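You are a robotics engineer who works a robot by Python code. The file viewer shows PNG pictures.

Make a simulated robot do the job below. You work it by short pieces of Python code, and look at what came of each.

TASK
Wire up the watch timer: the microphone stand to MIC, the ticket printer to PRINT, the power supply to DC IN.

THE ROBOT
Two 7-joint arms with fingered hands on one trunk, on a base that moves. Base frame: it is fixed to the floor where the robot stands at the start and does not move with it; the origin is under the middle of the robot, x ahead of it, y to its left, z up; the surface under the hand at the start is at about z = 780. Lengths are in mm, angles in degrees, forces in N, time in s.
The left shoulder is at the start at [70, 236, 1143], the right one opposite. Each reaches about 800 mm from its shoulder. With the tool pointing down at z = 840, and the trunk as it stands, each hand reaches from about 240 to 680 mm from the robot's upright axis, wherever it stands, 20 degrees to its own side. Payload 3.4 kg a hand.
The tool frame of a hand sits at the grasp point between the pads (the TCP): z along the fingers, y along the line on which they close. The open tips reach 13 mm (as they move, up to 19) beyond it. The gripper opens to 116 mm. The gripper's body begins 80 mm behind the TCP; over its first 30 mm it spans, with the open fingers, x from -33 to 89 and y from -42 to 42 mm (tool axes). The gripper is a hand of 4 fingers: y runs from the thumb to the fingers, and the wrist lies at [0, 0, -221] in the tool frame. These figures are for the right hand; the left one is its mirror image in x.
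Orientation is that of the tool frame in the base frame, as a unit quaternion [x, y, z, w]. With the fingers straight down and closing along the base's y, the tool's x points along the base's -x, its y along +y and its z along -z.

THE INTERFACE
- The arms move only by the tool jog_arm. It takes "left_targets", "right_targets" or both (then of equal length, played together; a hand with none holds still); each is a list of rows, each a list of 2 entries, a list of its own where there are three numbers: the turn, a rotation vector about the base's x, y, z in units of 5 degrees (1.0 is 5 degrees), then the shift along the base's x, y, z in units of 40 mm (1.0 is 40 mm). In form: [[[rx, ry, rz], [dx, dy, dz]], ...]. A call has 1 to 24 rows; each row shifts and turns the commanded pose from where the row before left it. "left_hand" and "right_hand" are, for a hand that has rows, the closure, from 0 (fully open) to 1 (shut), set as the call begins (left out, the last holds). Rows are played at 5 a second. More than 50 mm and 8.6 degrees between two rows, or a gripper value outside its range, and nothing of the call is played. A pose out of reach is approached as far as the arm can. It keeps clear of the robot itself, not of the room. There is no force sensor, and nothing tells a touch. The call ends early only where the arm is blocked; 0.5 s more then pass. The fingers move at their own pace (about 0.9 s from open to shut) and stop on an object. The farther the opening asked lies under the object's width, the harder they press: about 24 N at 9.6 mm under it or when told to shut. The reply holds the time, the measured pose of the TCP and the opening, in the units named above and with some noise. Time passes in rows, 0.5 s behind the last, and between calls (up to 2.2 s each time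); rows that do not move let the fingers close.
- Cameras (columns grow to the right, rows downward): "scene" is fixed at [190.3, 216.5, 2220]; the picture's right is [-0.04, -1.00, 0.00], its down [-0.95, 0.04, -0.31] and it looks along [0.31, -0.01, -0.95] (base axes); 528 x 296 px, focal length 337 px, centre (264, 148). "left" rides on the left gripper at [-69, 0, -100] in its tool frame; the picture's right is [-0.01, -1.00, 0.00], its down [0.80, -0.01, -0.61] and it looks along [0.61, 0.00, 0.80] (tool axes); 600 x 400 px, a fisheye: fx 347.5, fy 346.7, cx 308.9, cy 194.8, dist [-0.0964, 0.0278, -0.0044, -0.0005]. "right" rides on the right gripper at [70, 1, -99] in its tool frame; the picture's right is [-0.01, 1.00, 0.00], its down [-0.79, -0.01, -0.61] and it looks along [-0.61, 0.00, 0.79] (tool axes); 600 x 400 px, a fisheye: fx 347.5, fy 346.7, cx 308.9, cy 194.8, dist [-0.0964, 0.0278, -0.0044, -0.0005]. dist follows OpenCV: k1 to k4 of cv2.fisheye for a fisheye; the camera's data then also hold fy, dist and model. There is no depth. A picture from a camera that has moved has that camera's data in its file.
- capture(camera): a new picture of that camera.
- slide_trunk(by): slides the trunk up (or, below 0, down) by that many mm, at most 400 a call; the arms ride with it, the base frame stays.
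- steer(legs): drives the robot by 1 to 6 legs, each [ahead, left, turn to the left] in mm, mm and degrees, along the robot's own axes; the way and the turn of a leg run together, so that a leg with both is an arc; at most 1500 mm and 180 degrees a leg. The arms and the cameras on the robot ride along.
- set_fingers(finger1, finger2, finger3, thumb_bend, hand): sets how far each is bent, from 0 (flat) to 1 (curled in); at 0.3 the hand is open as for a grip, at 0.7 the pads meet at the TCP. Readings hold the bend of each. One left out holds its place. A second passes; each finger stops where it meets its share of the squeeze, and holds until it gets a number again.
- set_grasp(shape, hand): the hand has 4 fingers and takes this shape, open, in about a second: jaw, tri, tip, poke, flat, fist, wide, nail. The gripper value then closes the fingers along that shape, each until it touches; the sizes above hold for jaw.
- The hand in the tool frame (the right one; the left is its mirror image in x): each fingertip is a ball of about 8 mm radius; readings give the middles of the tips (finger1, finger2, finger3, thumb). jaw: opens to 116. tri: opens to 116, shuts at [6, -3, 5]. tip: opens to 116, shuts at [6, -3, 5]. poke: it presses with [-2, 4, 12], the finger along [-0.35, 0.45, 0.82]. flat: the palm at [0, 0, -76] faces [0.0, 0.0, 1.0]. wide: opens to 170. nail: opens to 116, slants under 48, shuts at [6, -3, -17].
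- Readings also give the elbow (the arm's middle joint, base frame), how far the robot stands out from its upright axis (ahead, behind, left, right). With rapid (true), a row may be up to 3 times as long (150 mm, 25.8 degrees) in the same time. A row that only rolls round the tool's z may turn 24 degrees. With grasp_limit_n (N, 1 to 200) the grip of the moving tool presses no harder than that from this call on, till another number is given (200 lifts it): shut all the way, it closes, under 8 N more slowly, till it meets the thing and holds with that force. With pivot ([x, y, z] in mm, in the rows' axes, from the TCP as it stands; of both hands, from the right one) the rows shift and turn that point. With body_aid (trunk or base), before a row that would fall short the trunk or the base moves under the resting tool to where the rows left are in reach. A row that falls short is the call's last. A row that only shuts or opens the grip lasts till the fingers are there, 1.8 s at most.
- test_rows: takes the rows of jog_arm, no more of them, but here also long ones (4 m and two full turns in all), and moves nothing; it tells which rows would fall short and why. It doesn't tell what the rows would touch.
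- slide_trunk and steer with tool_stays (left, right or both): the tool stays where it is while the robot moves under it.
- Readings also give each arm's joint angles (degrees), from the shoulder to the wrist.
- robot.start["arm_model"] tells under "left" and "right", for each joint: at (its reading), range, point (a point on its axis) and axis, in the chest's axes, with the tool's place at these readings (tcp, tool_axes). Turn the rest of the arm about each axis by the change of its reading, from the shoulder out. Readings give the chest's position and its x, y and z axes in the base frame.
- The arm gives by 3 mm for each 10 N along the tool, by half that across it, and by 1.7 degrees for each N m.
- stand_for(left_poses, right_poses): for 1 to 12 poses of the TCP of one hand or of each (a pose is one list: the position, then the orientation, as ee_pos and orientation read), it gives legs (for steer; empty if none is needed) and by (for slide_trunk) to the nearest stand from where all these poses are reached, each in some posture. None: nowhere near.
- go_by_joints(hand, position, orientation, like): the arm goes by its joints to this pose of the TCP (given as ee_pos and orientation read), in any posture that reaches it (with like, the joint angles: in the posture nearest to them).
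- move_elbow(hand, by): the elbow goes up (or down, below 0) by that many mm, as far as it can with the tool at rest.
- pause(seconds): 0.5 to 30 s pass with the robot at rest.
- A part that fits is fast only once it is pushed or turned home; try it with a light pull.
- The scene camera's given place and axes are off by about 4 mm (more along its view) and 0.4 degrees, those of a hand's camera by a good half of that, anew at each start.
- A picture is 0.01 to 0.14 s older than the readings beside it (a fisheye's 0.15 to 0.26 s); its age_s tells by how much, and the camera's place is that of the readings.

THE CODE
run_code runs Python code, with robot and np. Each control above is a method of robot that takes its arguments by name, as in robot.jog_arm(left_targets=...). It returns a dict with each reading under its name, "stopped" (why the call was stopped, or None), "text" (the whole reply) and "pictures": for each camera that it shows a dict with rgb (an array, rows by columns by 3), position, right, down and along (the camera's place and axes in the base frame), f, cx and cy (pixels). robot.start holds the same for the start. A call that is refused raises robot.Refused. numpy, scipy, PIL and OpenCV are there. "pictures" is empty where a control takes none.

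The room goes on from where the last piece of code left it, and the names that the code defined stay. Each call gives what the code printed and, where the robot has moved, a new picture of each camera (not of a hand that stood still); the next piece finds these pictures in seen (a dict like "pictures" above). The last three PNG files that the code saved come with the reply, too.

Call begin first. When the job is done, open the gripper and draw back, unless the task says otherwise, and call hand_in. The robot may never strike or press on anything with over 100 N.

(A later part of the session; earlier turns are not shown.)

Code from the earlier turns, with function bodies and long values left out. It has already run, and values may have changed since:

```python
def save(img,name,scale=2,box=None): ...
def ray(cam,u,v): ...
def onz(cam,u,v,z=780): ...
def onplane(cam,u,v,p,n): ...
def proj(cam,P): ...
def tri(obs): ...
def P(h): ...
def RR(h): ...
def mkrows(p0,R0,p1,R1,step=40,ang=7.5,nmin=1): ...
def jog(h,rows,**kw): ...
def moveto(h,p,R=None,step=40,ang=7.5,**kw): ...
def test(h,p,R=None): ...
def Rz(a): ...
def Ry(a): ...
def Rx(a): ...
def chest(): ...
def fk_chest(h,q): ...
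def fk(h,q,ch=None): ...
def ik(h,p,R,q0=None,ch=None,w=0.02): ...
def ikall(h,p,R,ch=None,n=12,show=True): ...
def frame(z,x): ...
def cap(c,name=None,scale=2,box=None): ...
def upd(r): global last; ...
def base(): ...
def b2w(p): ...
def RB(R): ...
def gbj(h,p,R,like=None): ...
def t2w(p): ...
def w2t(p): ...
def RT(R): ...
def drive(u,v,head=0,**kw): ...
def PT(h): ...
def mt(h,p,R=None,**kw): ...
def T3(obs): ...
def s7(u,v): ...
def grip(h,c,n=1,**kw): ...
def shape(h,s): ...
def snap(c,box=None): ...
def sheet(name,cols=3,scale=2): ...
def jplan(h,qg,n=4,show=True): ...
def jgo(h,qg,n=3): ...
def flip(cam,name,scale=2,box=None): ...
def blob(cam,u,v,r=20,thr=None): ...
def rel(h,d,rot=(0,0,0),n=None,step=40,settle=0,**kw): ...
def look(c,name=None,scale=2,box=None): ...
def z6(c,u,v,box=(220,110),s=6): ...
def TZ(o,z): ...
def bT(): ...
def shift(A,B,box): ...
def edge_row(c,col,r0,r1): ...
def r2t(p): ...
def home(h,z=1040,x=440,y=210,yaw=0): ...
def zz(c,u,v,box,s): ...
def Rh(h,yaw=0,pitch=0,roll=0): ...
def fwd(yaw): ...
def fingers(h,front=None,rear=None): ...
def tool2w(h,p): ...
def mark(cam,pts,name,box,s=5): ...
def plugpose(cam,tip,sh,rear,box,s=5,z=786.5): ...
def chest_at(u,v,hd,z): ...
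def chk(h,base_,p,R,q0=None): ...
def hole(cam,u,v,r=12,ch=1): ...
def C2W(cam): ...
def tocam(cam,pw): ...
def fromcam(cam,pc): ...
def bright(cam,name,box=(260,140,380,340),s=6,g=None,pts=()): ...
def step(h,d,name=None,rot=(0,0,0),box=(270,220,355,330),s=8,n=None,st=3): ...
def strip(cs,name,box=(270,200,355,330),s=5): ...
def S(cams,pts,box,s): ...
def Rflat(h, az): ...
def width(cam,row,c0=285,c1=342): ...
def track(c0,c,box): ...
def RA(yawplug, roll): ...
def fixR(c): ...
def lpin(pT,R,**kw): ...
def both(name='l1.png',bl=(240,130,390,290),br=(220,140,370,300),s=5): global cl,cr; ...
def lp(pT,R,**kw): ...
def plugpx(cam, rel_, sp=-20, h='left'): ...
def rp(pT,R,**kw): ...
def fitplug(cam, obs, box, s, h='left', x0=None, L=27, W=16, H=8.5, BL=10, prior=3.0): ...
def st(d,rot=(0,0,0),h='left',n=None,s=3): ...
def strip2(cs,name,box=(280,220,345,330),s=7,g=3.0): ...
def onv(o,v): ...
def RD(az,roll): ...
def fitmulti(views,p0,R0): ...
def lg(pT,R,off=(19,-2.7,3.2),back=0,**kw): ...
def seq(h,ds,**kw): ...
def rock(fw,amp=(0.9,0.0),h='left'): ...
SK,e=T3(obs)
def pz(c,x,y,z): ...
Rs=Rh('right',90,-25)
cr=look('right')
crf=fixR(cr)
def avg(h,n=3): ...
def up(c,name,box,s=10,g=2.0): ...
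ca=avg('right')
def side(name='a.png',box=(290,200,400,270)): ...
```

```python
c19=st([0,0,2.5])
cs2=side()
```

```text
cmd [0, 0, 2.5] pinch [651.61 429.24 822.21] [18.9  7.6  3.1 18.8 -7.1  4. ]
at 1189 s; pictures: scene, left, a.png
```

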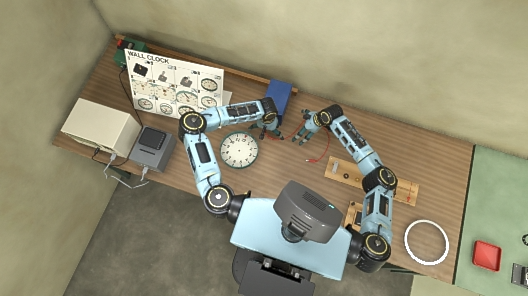

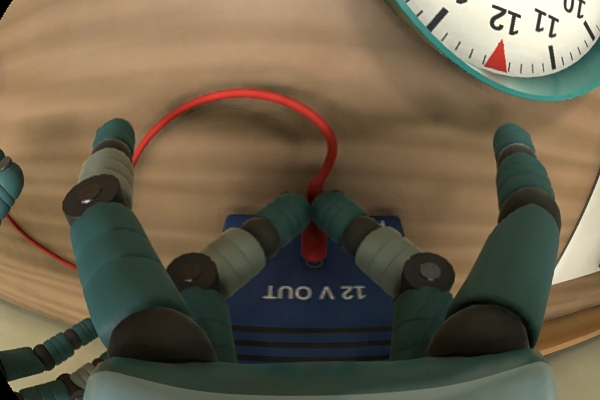

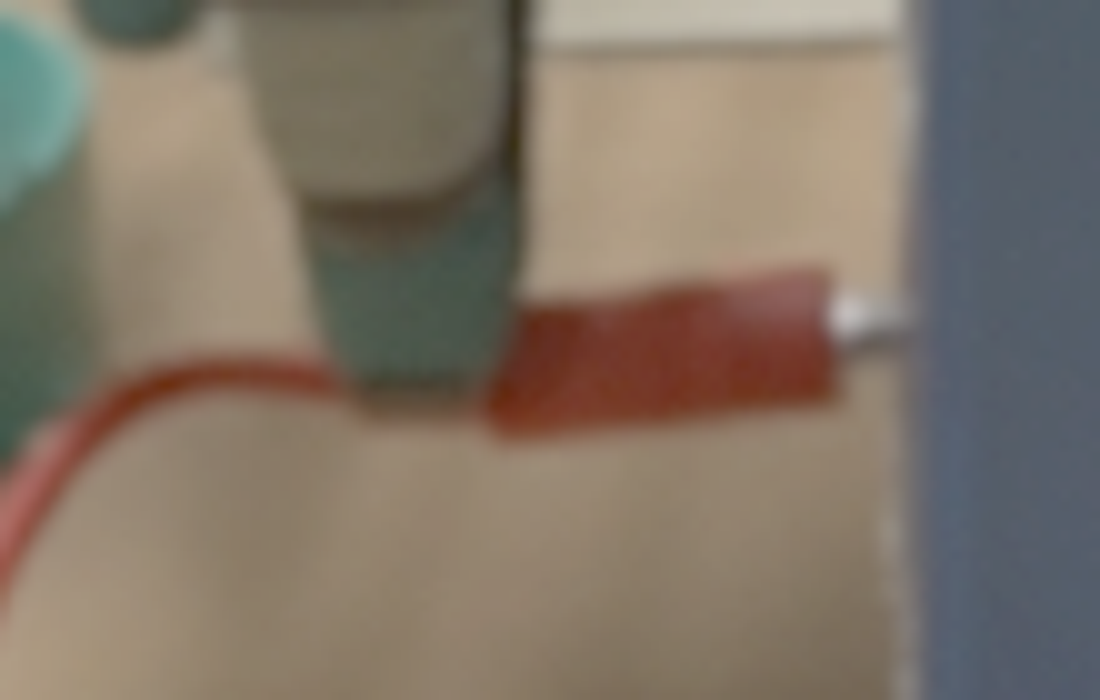

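```python
fingers('left',0.64,None)
c20=st([8,0,-5.5])
cs3=side()
bright(c20,'b.png',(280,165,350,295),6)
```

```text
left tips [[-19.1, 75.8, 1.3], [19.6, 16.8, 4.7], [20.2, -16.0, 4.0], [-18.0, -74.5, 0.7]] bend [0.21, 0.64, 0.64, 0.22] gap 135.0
cmd [8, 0, -5.5] pinch [660.83 428.01 816.41] [ 19.6  16.8   4.7  20.2 -16.    4. ]
at 1192 s; pictures: scene, left, a.png, b.png
```

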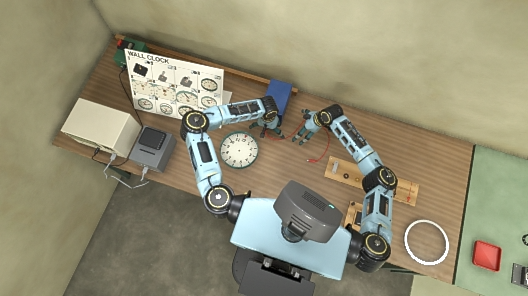

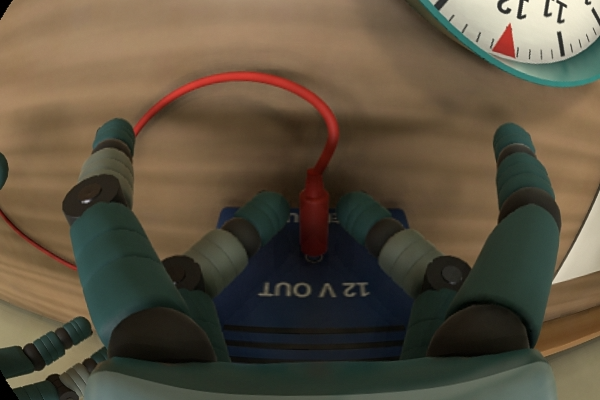

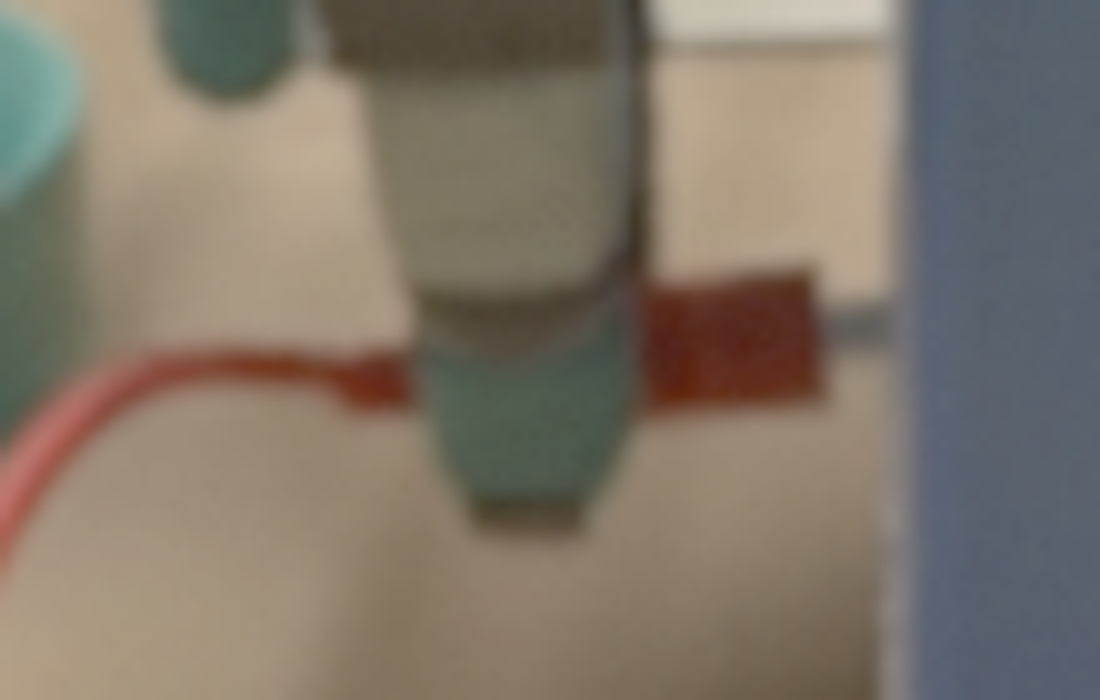

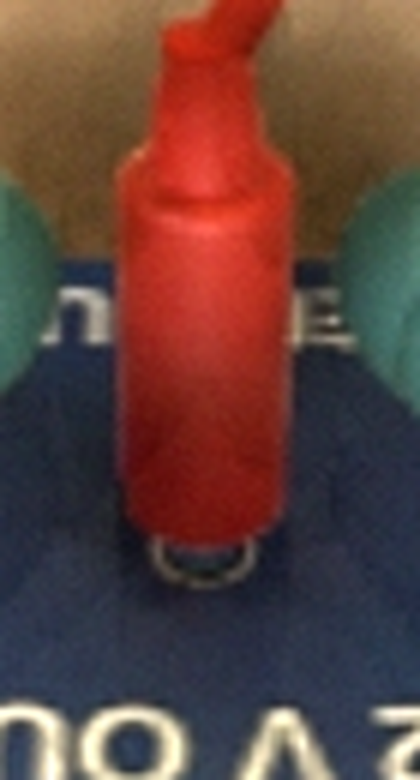

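```python
c21=st([3,0,0.5])
fingers('left',0.675,None); fingers('left',0.71,None)
c22=cap('left')
cs4=side()
bright(c22,'b.png',(280,165,350,295),6)
```

```text
cmd [3, 0, 0.5] pinch [662.55 428.55 816.81] [ 19.6  16.8   4.7  20.2 -16.    4. ]
left tips [[-19.1, 75.8, 1.3], [18.0, 11.9, 6.4], [18.3, -13.3, 3.5], [-18.0, -74.5, 0.7]] bend [0.21, 0.67, 0.67, 0.22] gap 135.0
left tips [[-19.1, 75.8, 1.3], [19.4, 9.0, 5.2], [18.5, -13.0, 6.9], [-18.0, -74.5, 0.7]] bend [0.21, 0.7, 0.65, 0.22] gap 135.0
at 1195 s; pictures: scene, a.png, b.png
```

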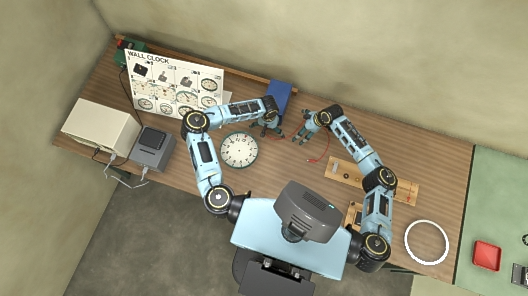

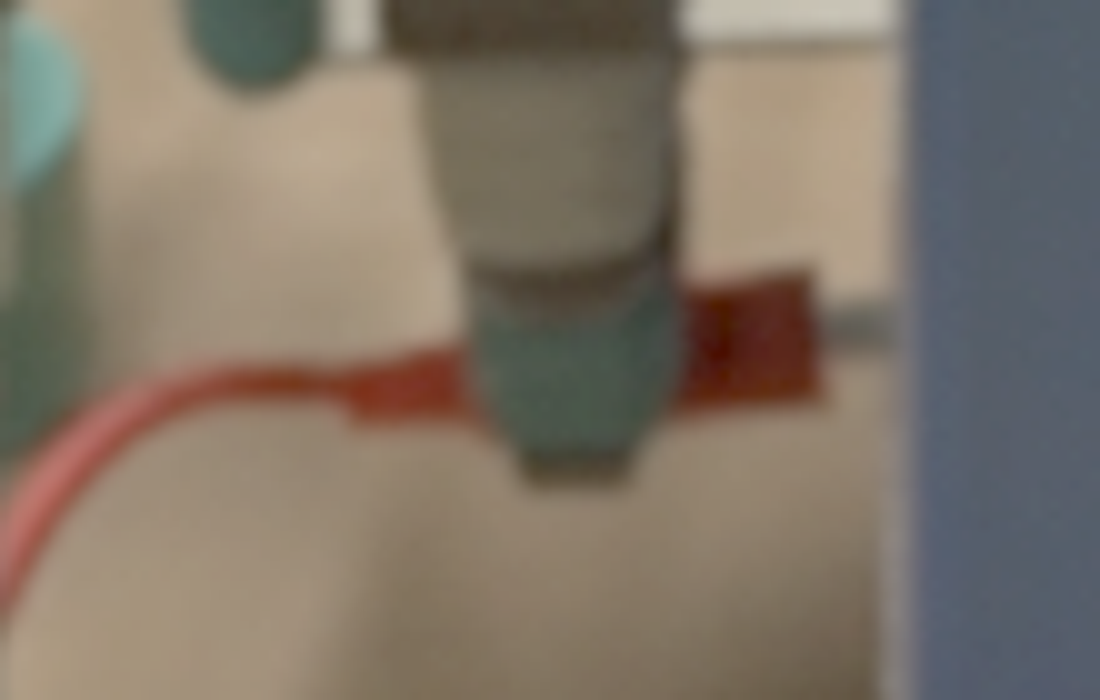

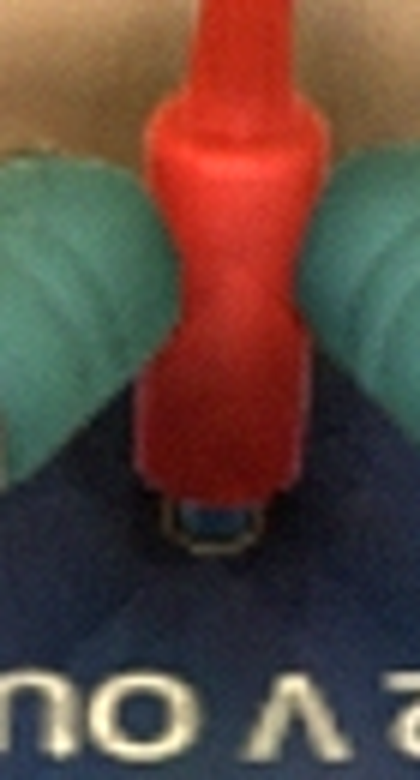

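```python
c23=st([0,-1.6,3.2])
cs5=side()
bright(c23,'b.png',(280,165,350,295),6)
```

```text
cmd [0, -1.6, 3.2] pinch [662.22 426.61 820.51] [ 18.9   7.2   3.5  19.3 -14.8   6.4]
at 1197 s; pictures: scene, a.png, b.png
```

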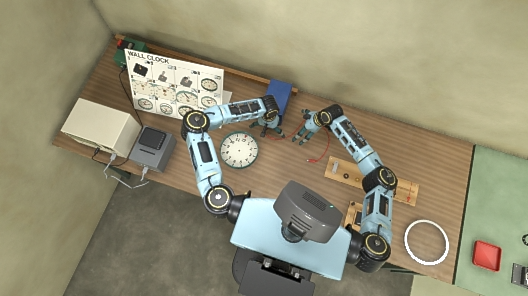

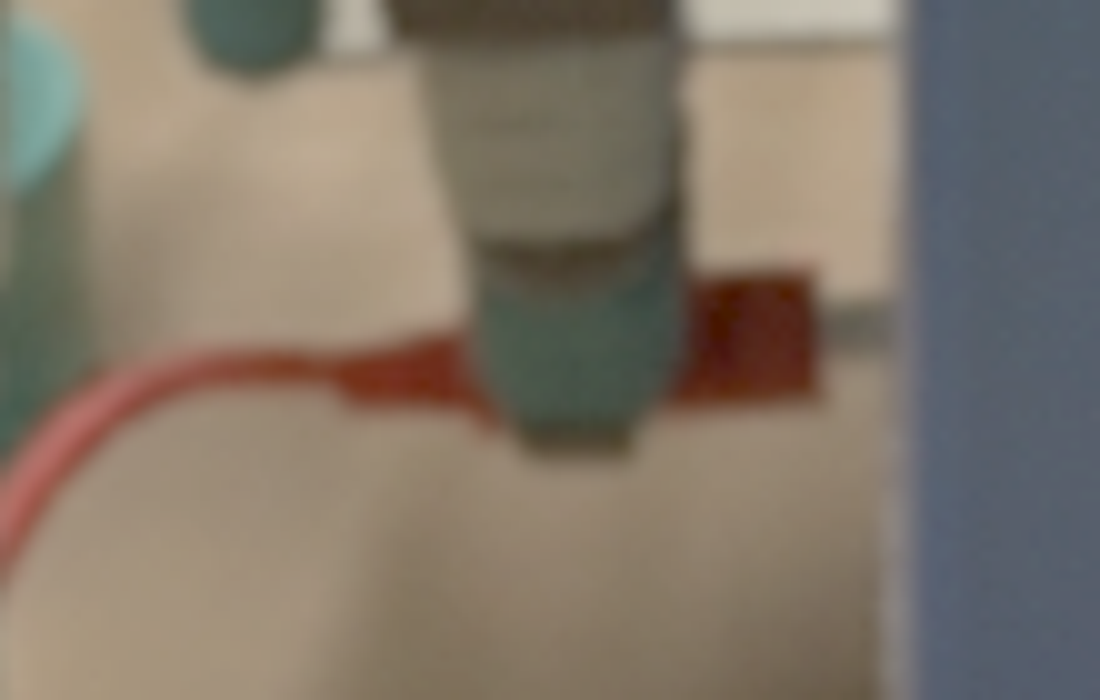

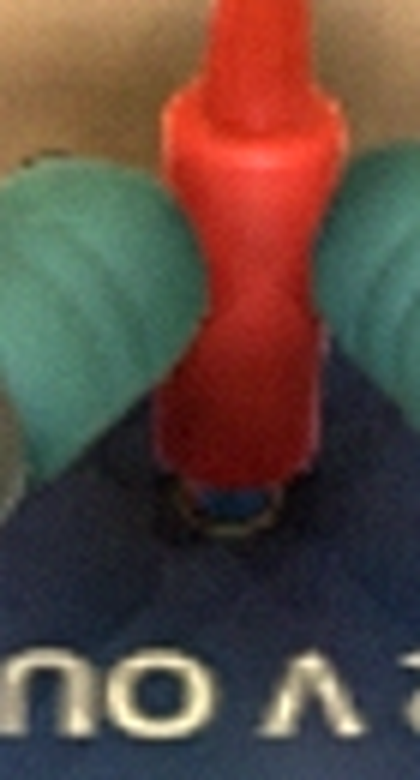

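```python
c24=st([0,-1.0,2.0])
cs6=side()
bright(c24,'b.png',(280,165,350,295),6)
```

```text
cmd [0, -1.0, 2.0] pinch [662.21 424.36 822.11] [ 19.    6.5   4.4  19.3 -14.8   6.4]
at 1199 s; pictures: scene, a.png, b.png
```

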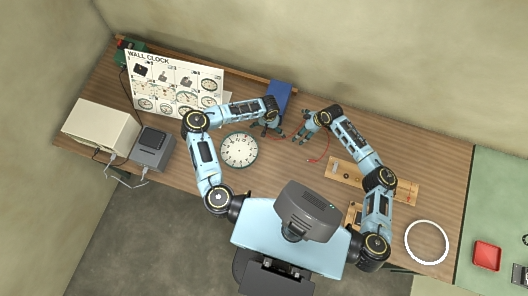

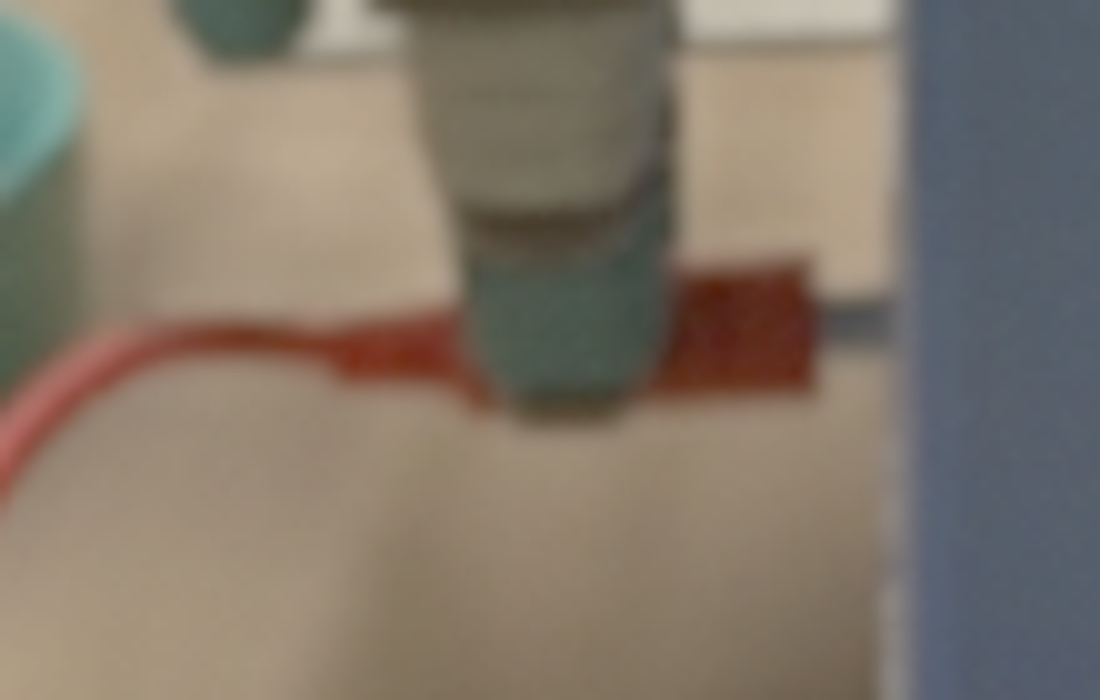

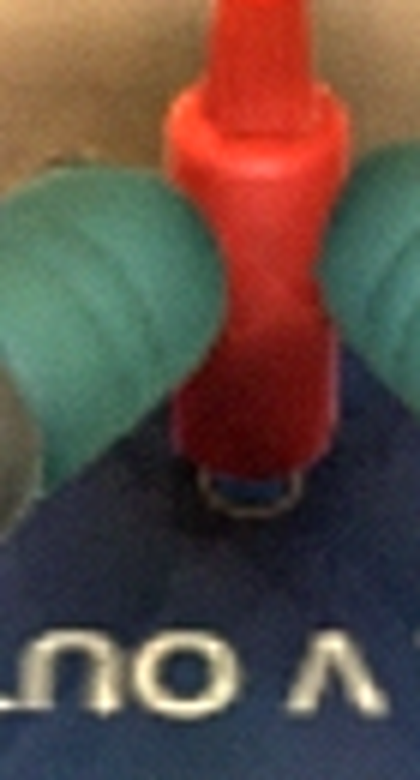

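```python
c25=st([3.5,0,0])
cs7=side()
bright(c25,'b.png',(280,155,350,285),6)
```

```text
cmd [3.5, 0, 0] pinch [664.84 425.   822.41] [ 18.7   4.2   2.6  19.3 -14.8   6.4]
at 1200 s; pictures: scene, a.png, b.png
```

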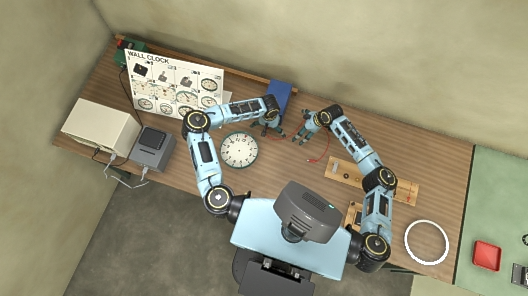

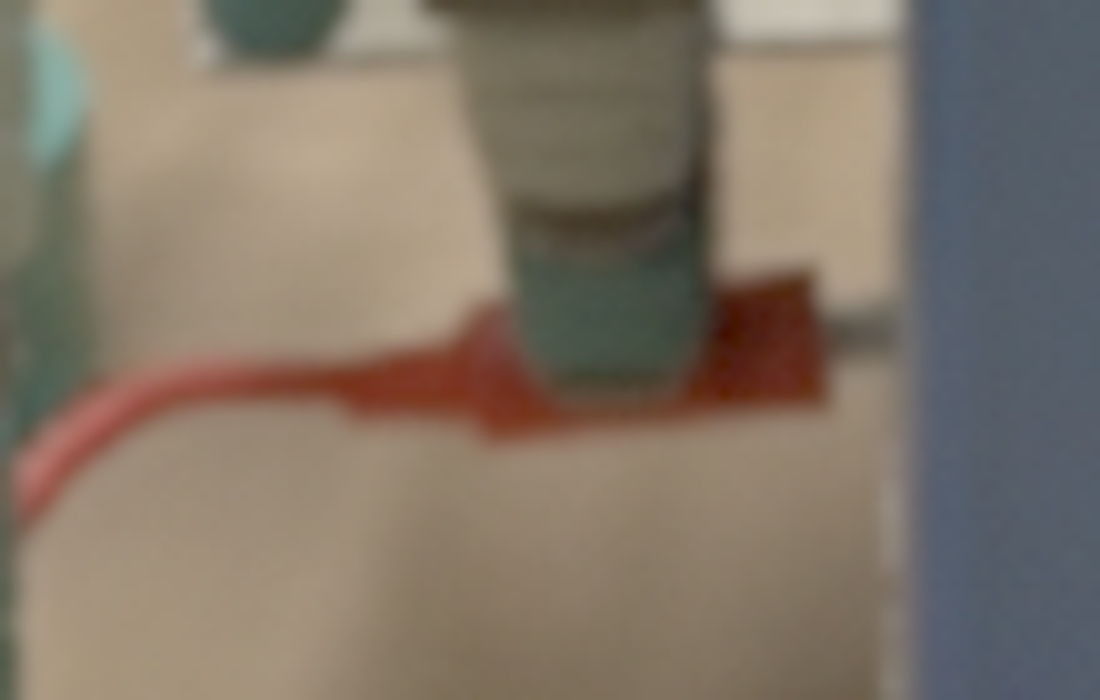

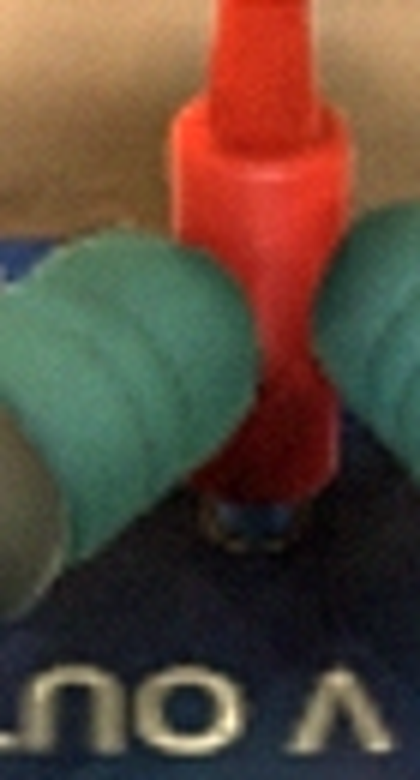

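```python
fingers('left',0.63,None)
p=w2t(tool2w('left',[19,0,7])); print(p)
c26=st([-16.5,3.3,-9.0])
cs8=side()
bright(c26,'b.png',(280,175,350,305),6)
```

```text
left tips [[-19.1, 75.8, 1.3], [18.8, 18.2, 5.2], [19.2, -18.1, 6.2], [-18.0, -74.5, 0.7]] bend [0.21, 0.63, 0.63, 0.22] gap 135.0
[667.18 425.05 821.01]
cmd [-16.5, 3.3, -9.0] pinch [648.89 428.22 813.71] [ 18.8  18.2   5.2  19.2 -18.1   6.2]
at 1203 s; pictures: scene, left, a.png, b.png
```

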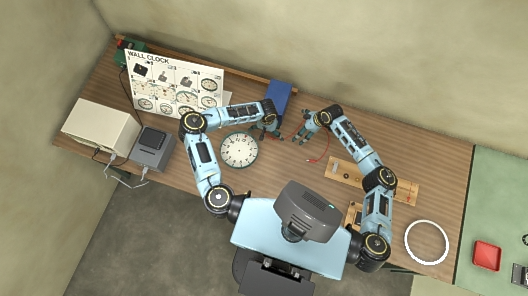

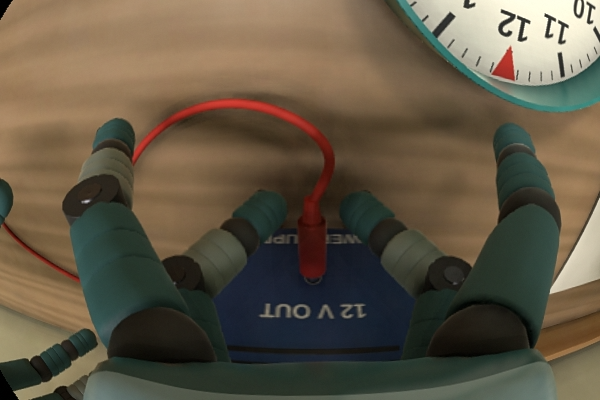

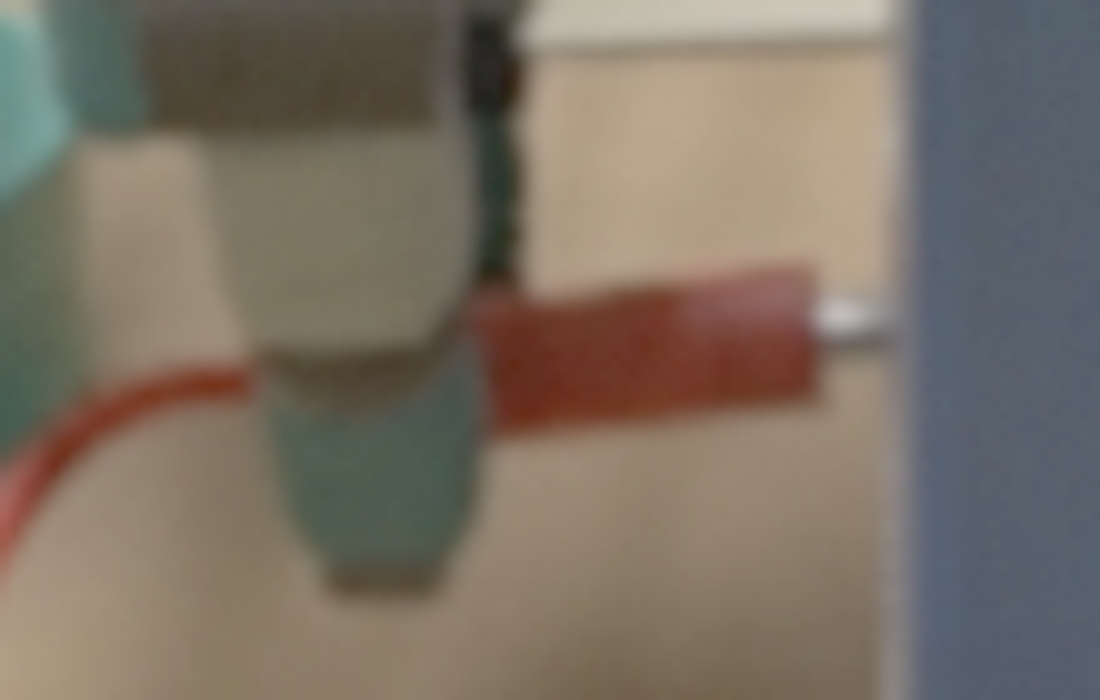

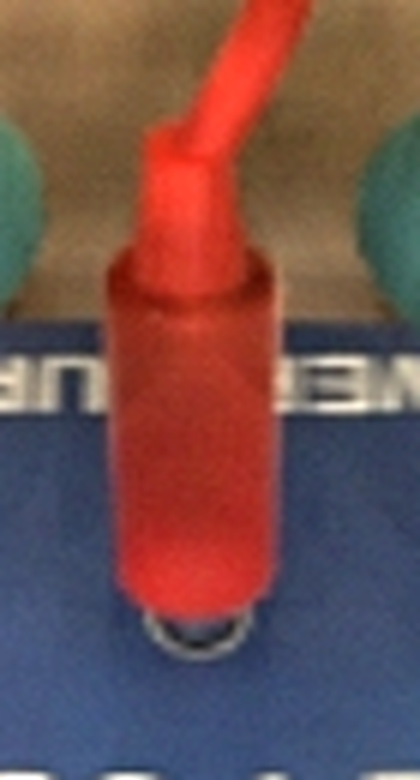

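```python
c27=st([1.5,0,0])
fingers('left',0.675,None); fingers('left',0.70,None)
c28=cap('left')
cs9=side()
bright(c28,'b.png',(280,175,350,305),6)
```

```text
cmd [1.5, 0, 0] pinch [650.91 428.55 813.51] [ 18.8  18.2   5.2  19.2 -18.1   6.2]
left tips [[-19.1, 75.8, 1.3], [18.8, 13.7, 4.7], [19.6, -13.2, 5.2], [-18.0, -74.5, 0.7]] bend [0.21, 0.67, 0.67, 0.22] gap 135.0
left tips [[-19.1, 75.8, 1.3], [19.6, 9.7, 5.5], [19.0, -9.5, 6.1], [-18.0, -74.5, 0.7]] bend [0.21, 0.69, 0.68, 0.22] gap 135.0
at 1206 s; pictures: scene, a.png, b.png
```

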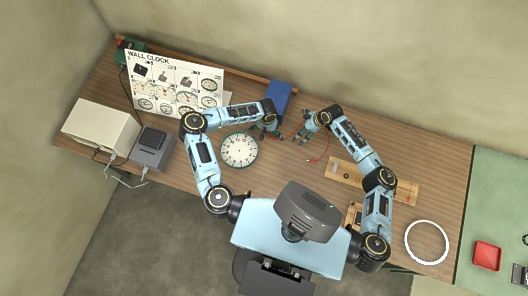

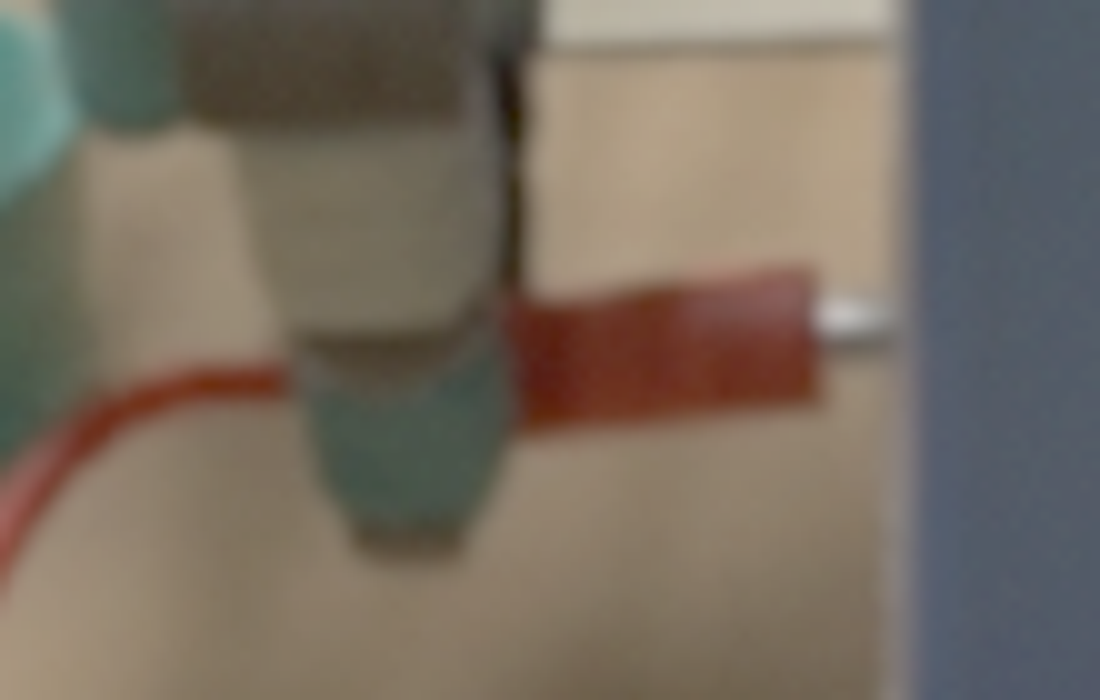

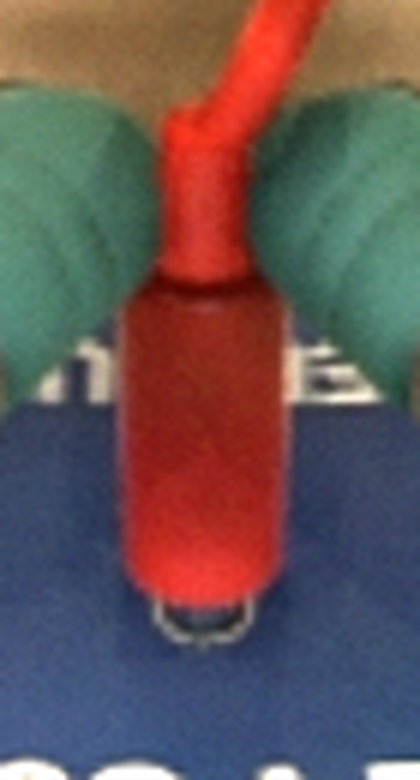

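```python
c29=st([0,0,4.2])
cs10=side()
bright(c29,'b.png',(280,175,350,305),6)
```

```text
cmd [0, 0, 4.2] pinch [649.67 428.11 816.97] [19.6  9.7  5.5 19.  -9.5  6.1]
at 1207 s; pictures: scene, left, a.png, b.png
```

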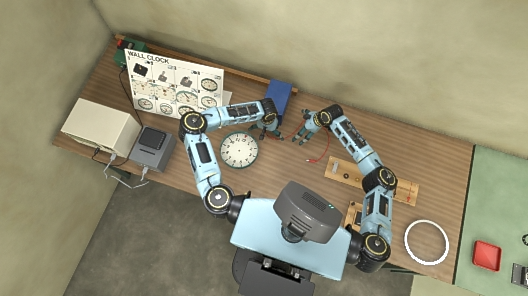

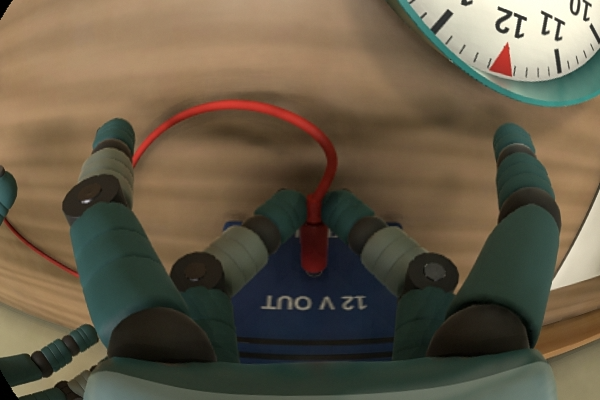

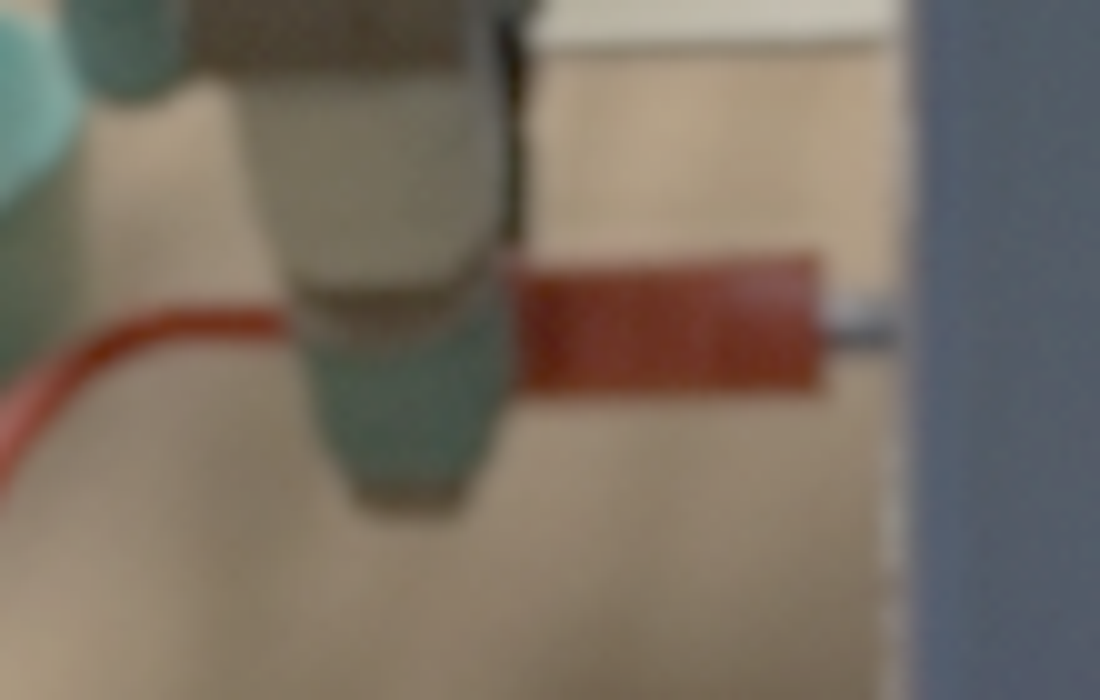

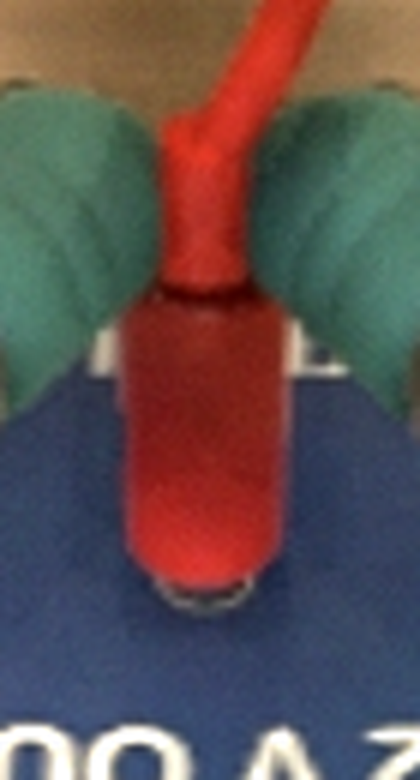

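```python
c30=st([3,0,0]); s1=avg('right',1)
c31=st([2.5,0,0]); s2=avg('right',1)
def up2(cs,name,box=(300,210,380,260),s=8,g=2.0):
    from PIL import Image
    ims=[]
    for c in cs:
        a=(255*(c['rgb'].astype(float)/255)**(1/g)).astype(np.uint8)
        ims.append(np.array(Image.fromarray(a).crop(box).resize(((box[2]-box[0])*s,(box[3]-box[1])*s),Image.BICUBIC).rotate(180)))
    Image.fromarray(np.vstack(ims)).save(name)
up2([cs10,s1,s2],'a.png')
strip2([c29,c30,c31],'b.png',(285,185,345,305),6,2.5)
```

```text
cmd [3, 0, 0] pinch [651.2  429.12 817.11] [ 19.    9.9   5.4  18.5 -10.1   5. ]
cmd [2.5, 0, 0] pinch [654.77 427.62 816.91] [ 19.1  10.    4.7  18.5 -10.1   5. ]
at 1210 s; pictures: scene, left, a.png, b.png
```

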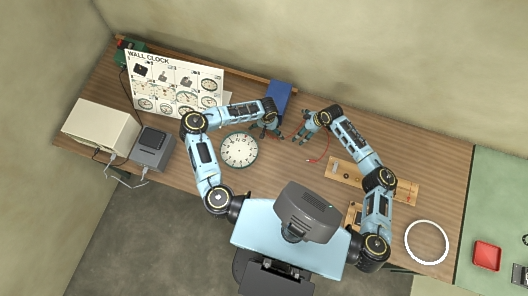

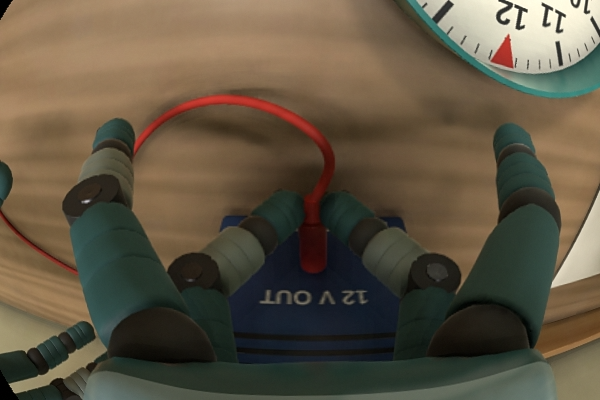

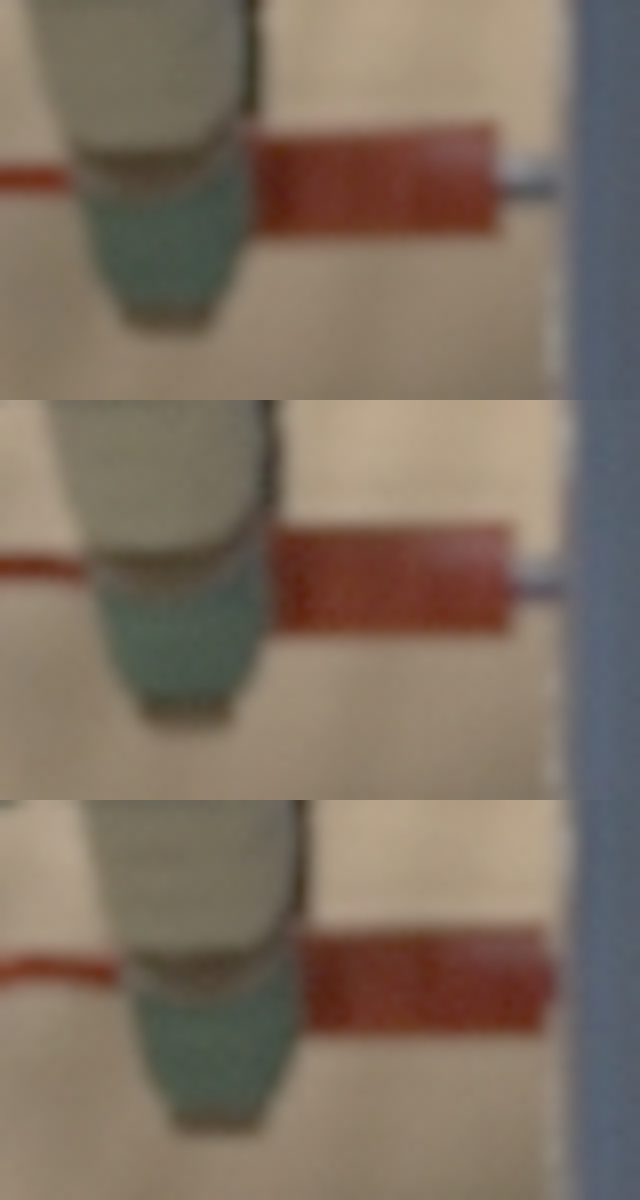

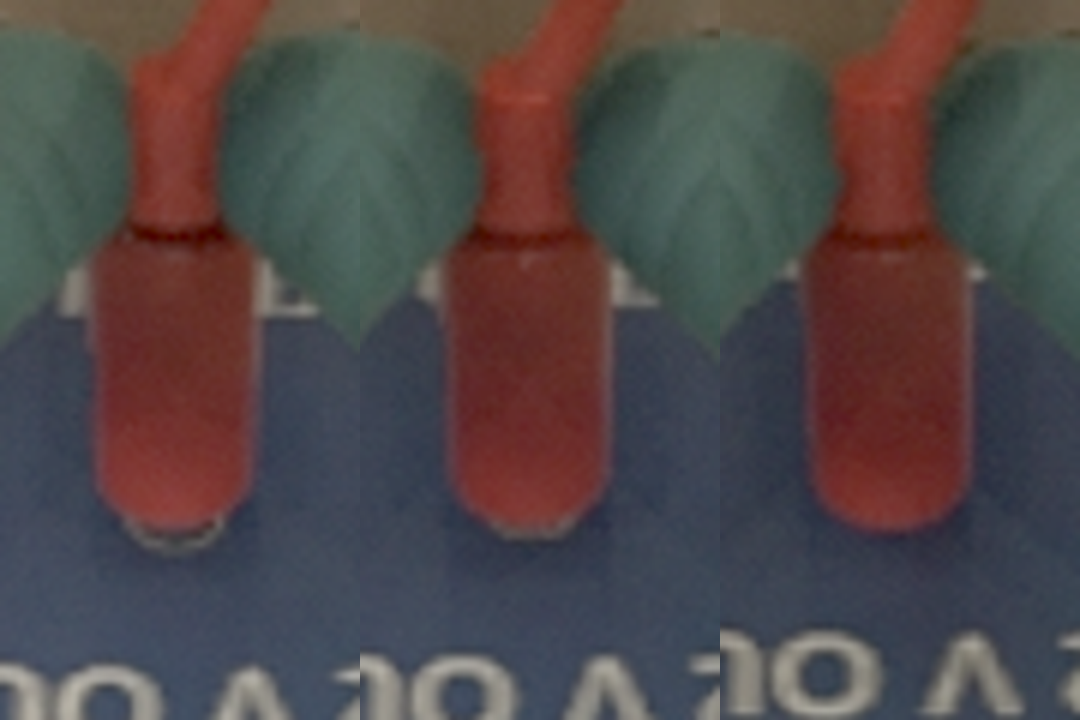

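```python
c32=st([2.5,0,0]); s3=avg('right',1)
c33=st([2.0,0,0]); s4=avg('right',1)
up2([s2,s3,s4],'a.png')
strip2([c31,c32,c33],'b.png',(285,185,345,305),6,2.5)
```

```text
cmd [2.5, 0, 0] pinch [656.33 428.27 817.71] [ 19.4  11.2   5.4  18.5 -10.1   5. ]
cmd [2.0, 0, 0] pinch [656.51 428.88 817.18] [ 19.5   9.8   6.4  18.6 -11.4   6.2]
at 1213 s; pictures: scene, a.png, b.png
```

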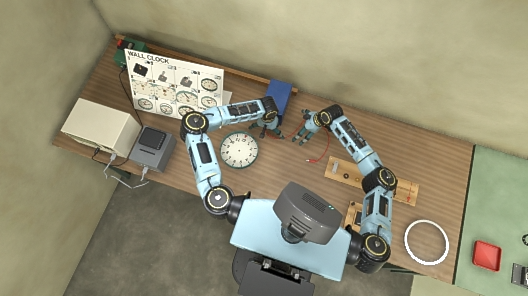

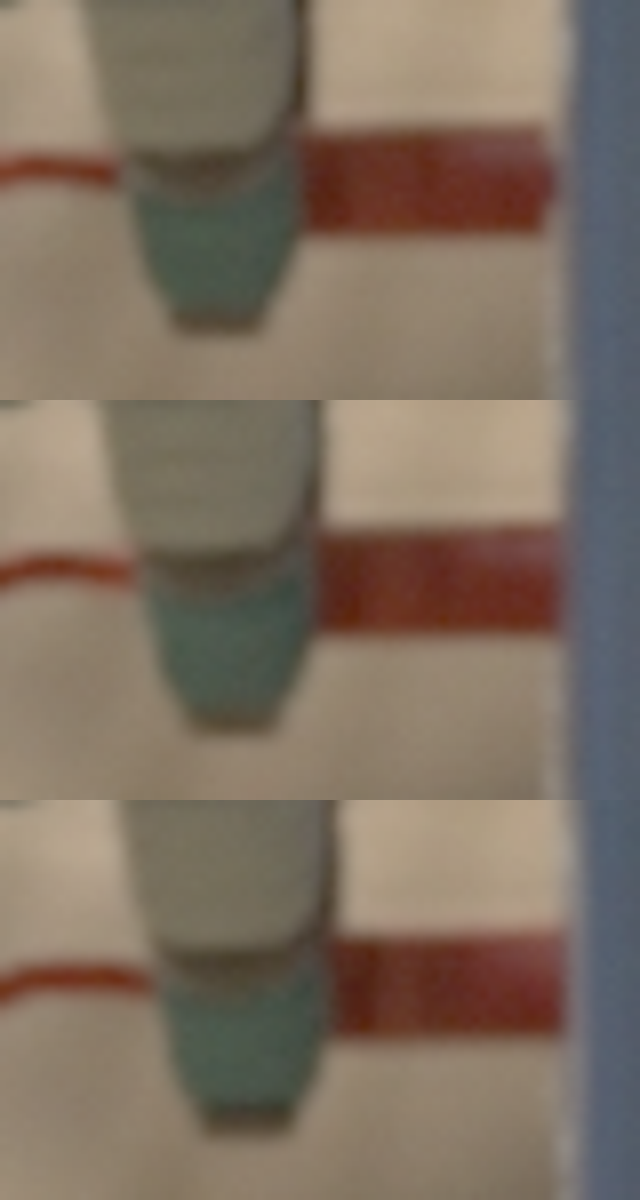

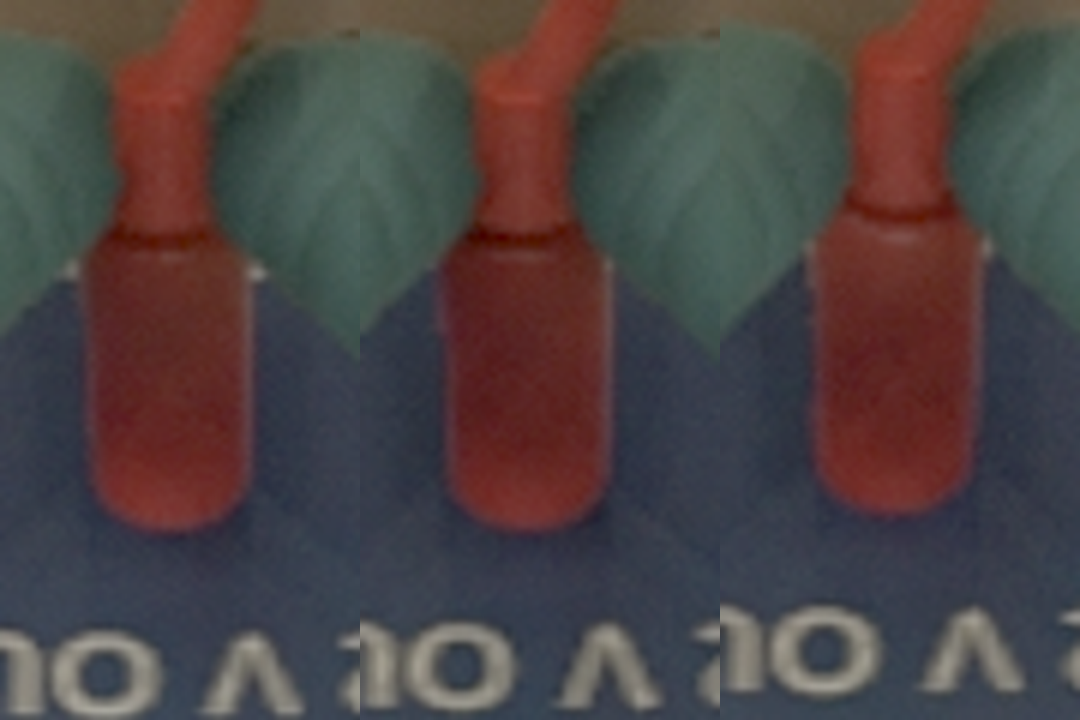

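```python
c34=st([-4,0,0]); s5=avg('right',1)
c35=st([-3.0,0,0]); s6=avg('right',1)
up2([s4,s5,s6],'a.png')
strip2([c33,c34,c35],'b.png',(285,185,345,305),6,2.5)
```

```text
cmd [-4, 0, 0] pinch [656.09 429.5  819.11] [19.5  9.8  6.4 18.3 -9.5  6. ]
cmd [-3.0, 0, 0] pinch [654.11 428.24 818.71] [18.4  9.7  5.7 19.1 -9.9  5.4]
at 1216 s; pictures: scene, left, a.png, b.png
```

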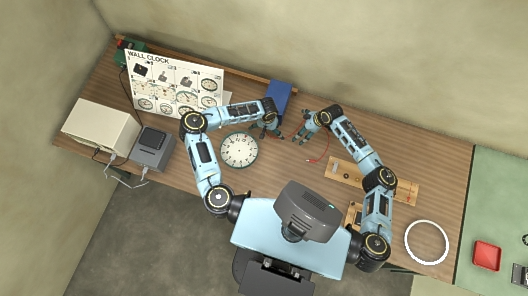

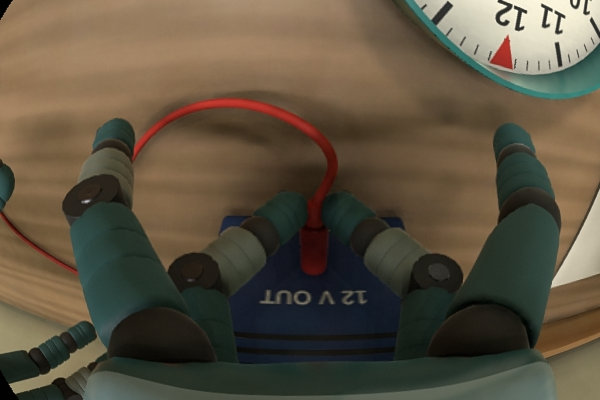

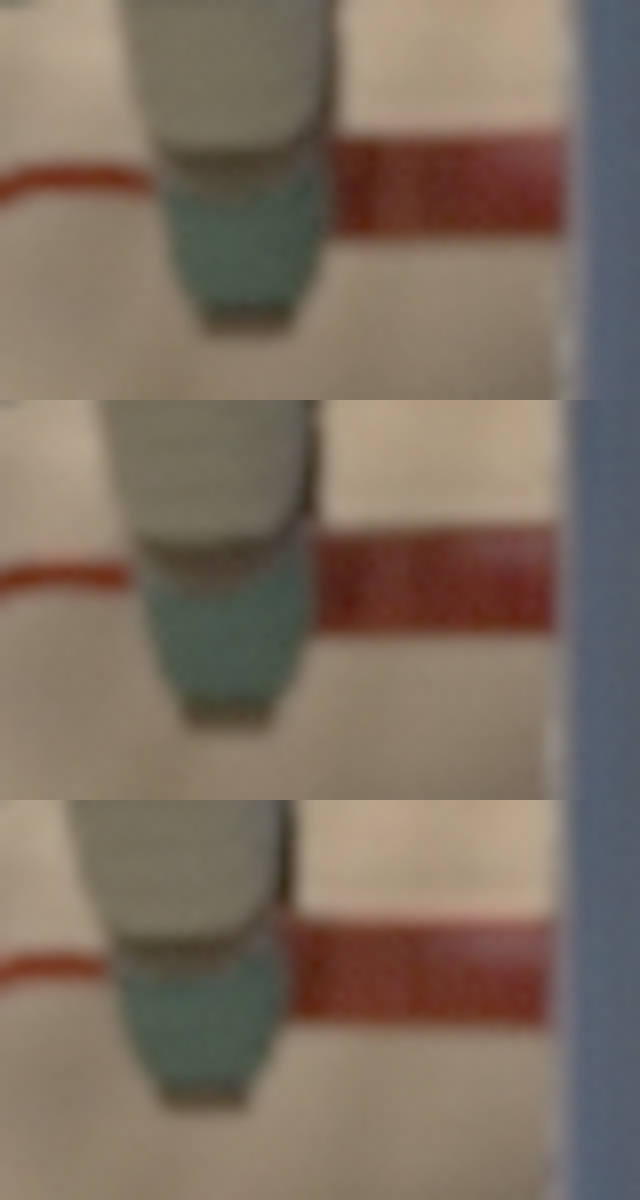

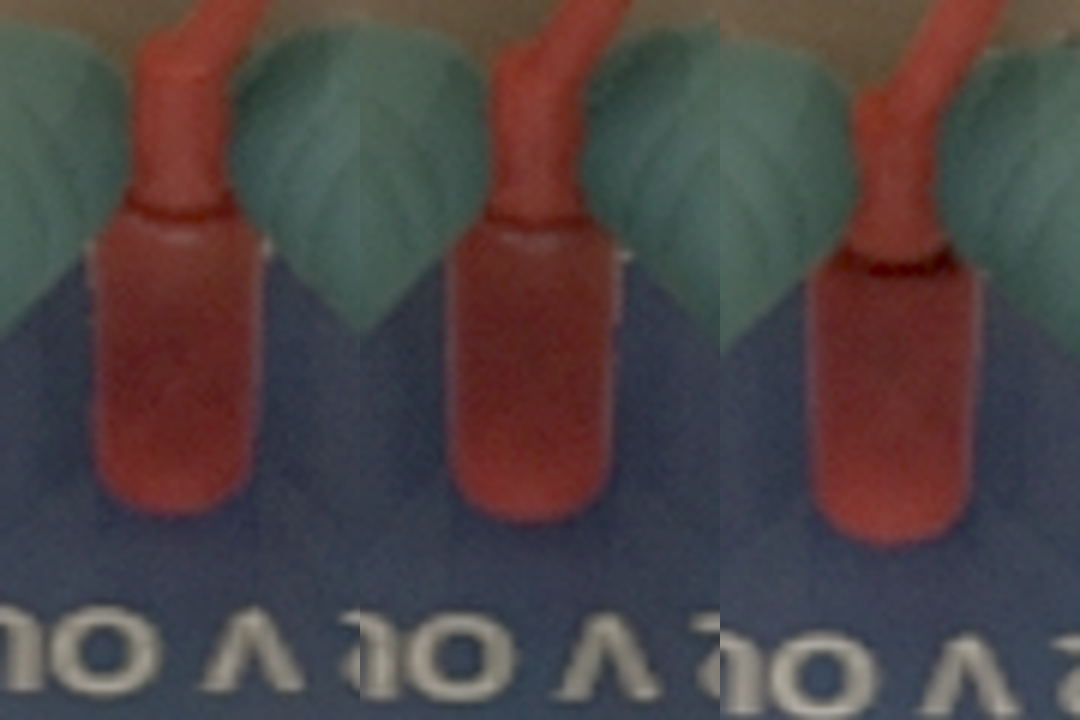

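```python
c36=st([2.5,0,-1.5])
fingers('left',0.715,None)
c37=st([3,0,0]); s7=avg('right',1)
c38=st([3,0,0]); s8=avg('right',1)
up2([s6,s7,s8],'a.png')
strip2([c36,c37,c38],'b.png',(285,185,345,305),6,2.5)
```

```text
cmd [2.5, 0, -1.5] pinch [654.09 427.7  815.77] [19.2  9.   4.4 19.2 -9.4  3.6]
left tips [[-19.1, 75.8, 1.3], [19.1, 8.4, 5.0], [19.6, -9.2, 4.8], [-18.0, -74.5, 0.7]] bend [0.21, 0.69, 0.69, 0.22] gap 135.0
cmd [3, 0, 0] pinch [654.52 428.49 816.44] [19.1  8.4  5.  19.6 -9.2  4.8]
cmd [3, 0, 0] pinch [654.92 429.14 814.59] [19.3 10.   4.4 18.7 -9.2  3.6]
at 1221 s; pictures: scene, left, a.png, b.png
```

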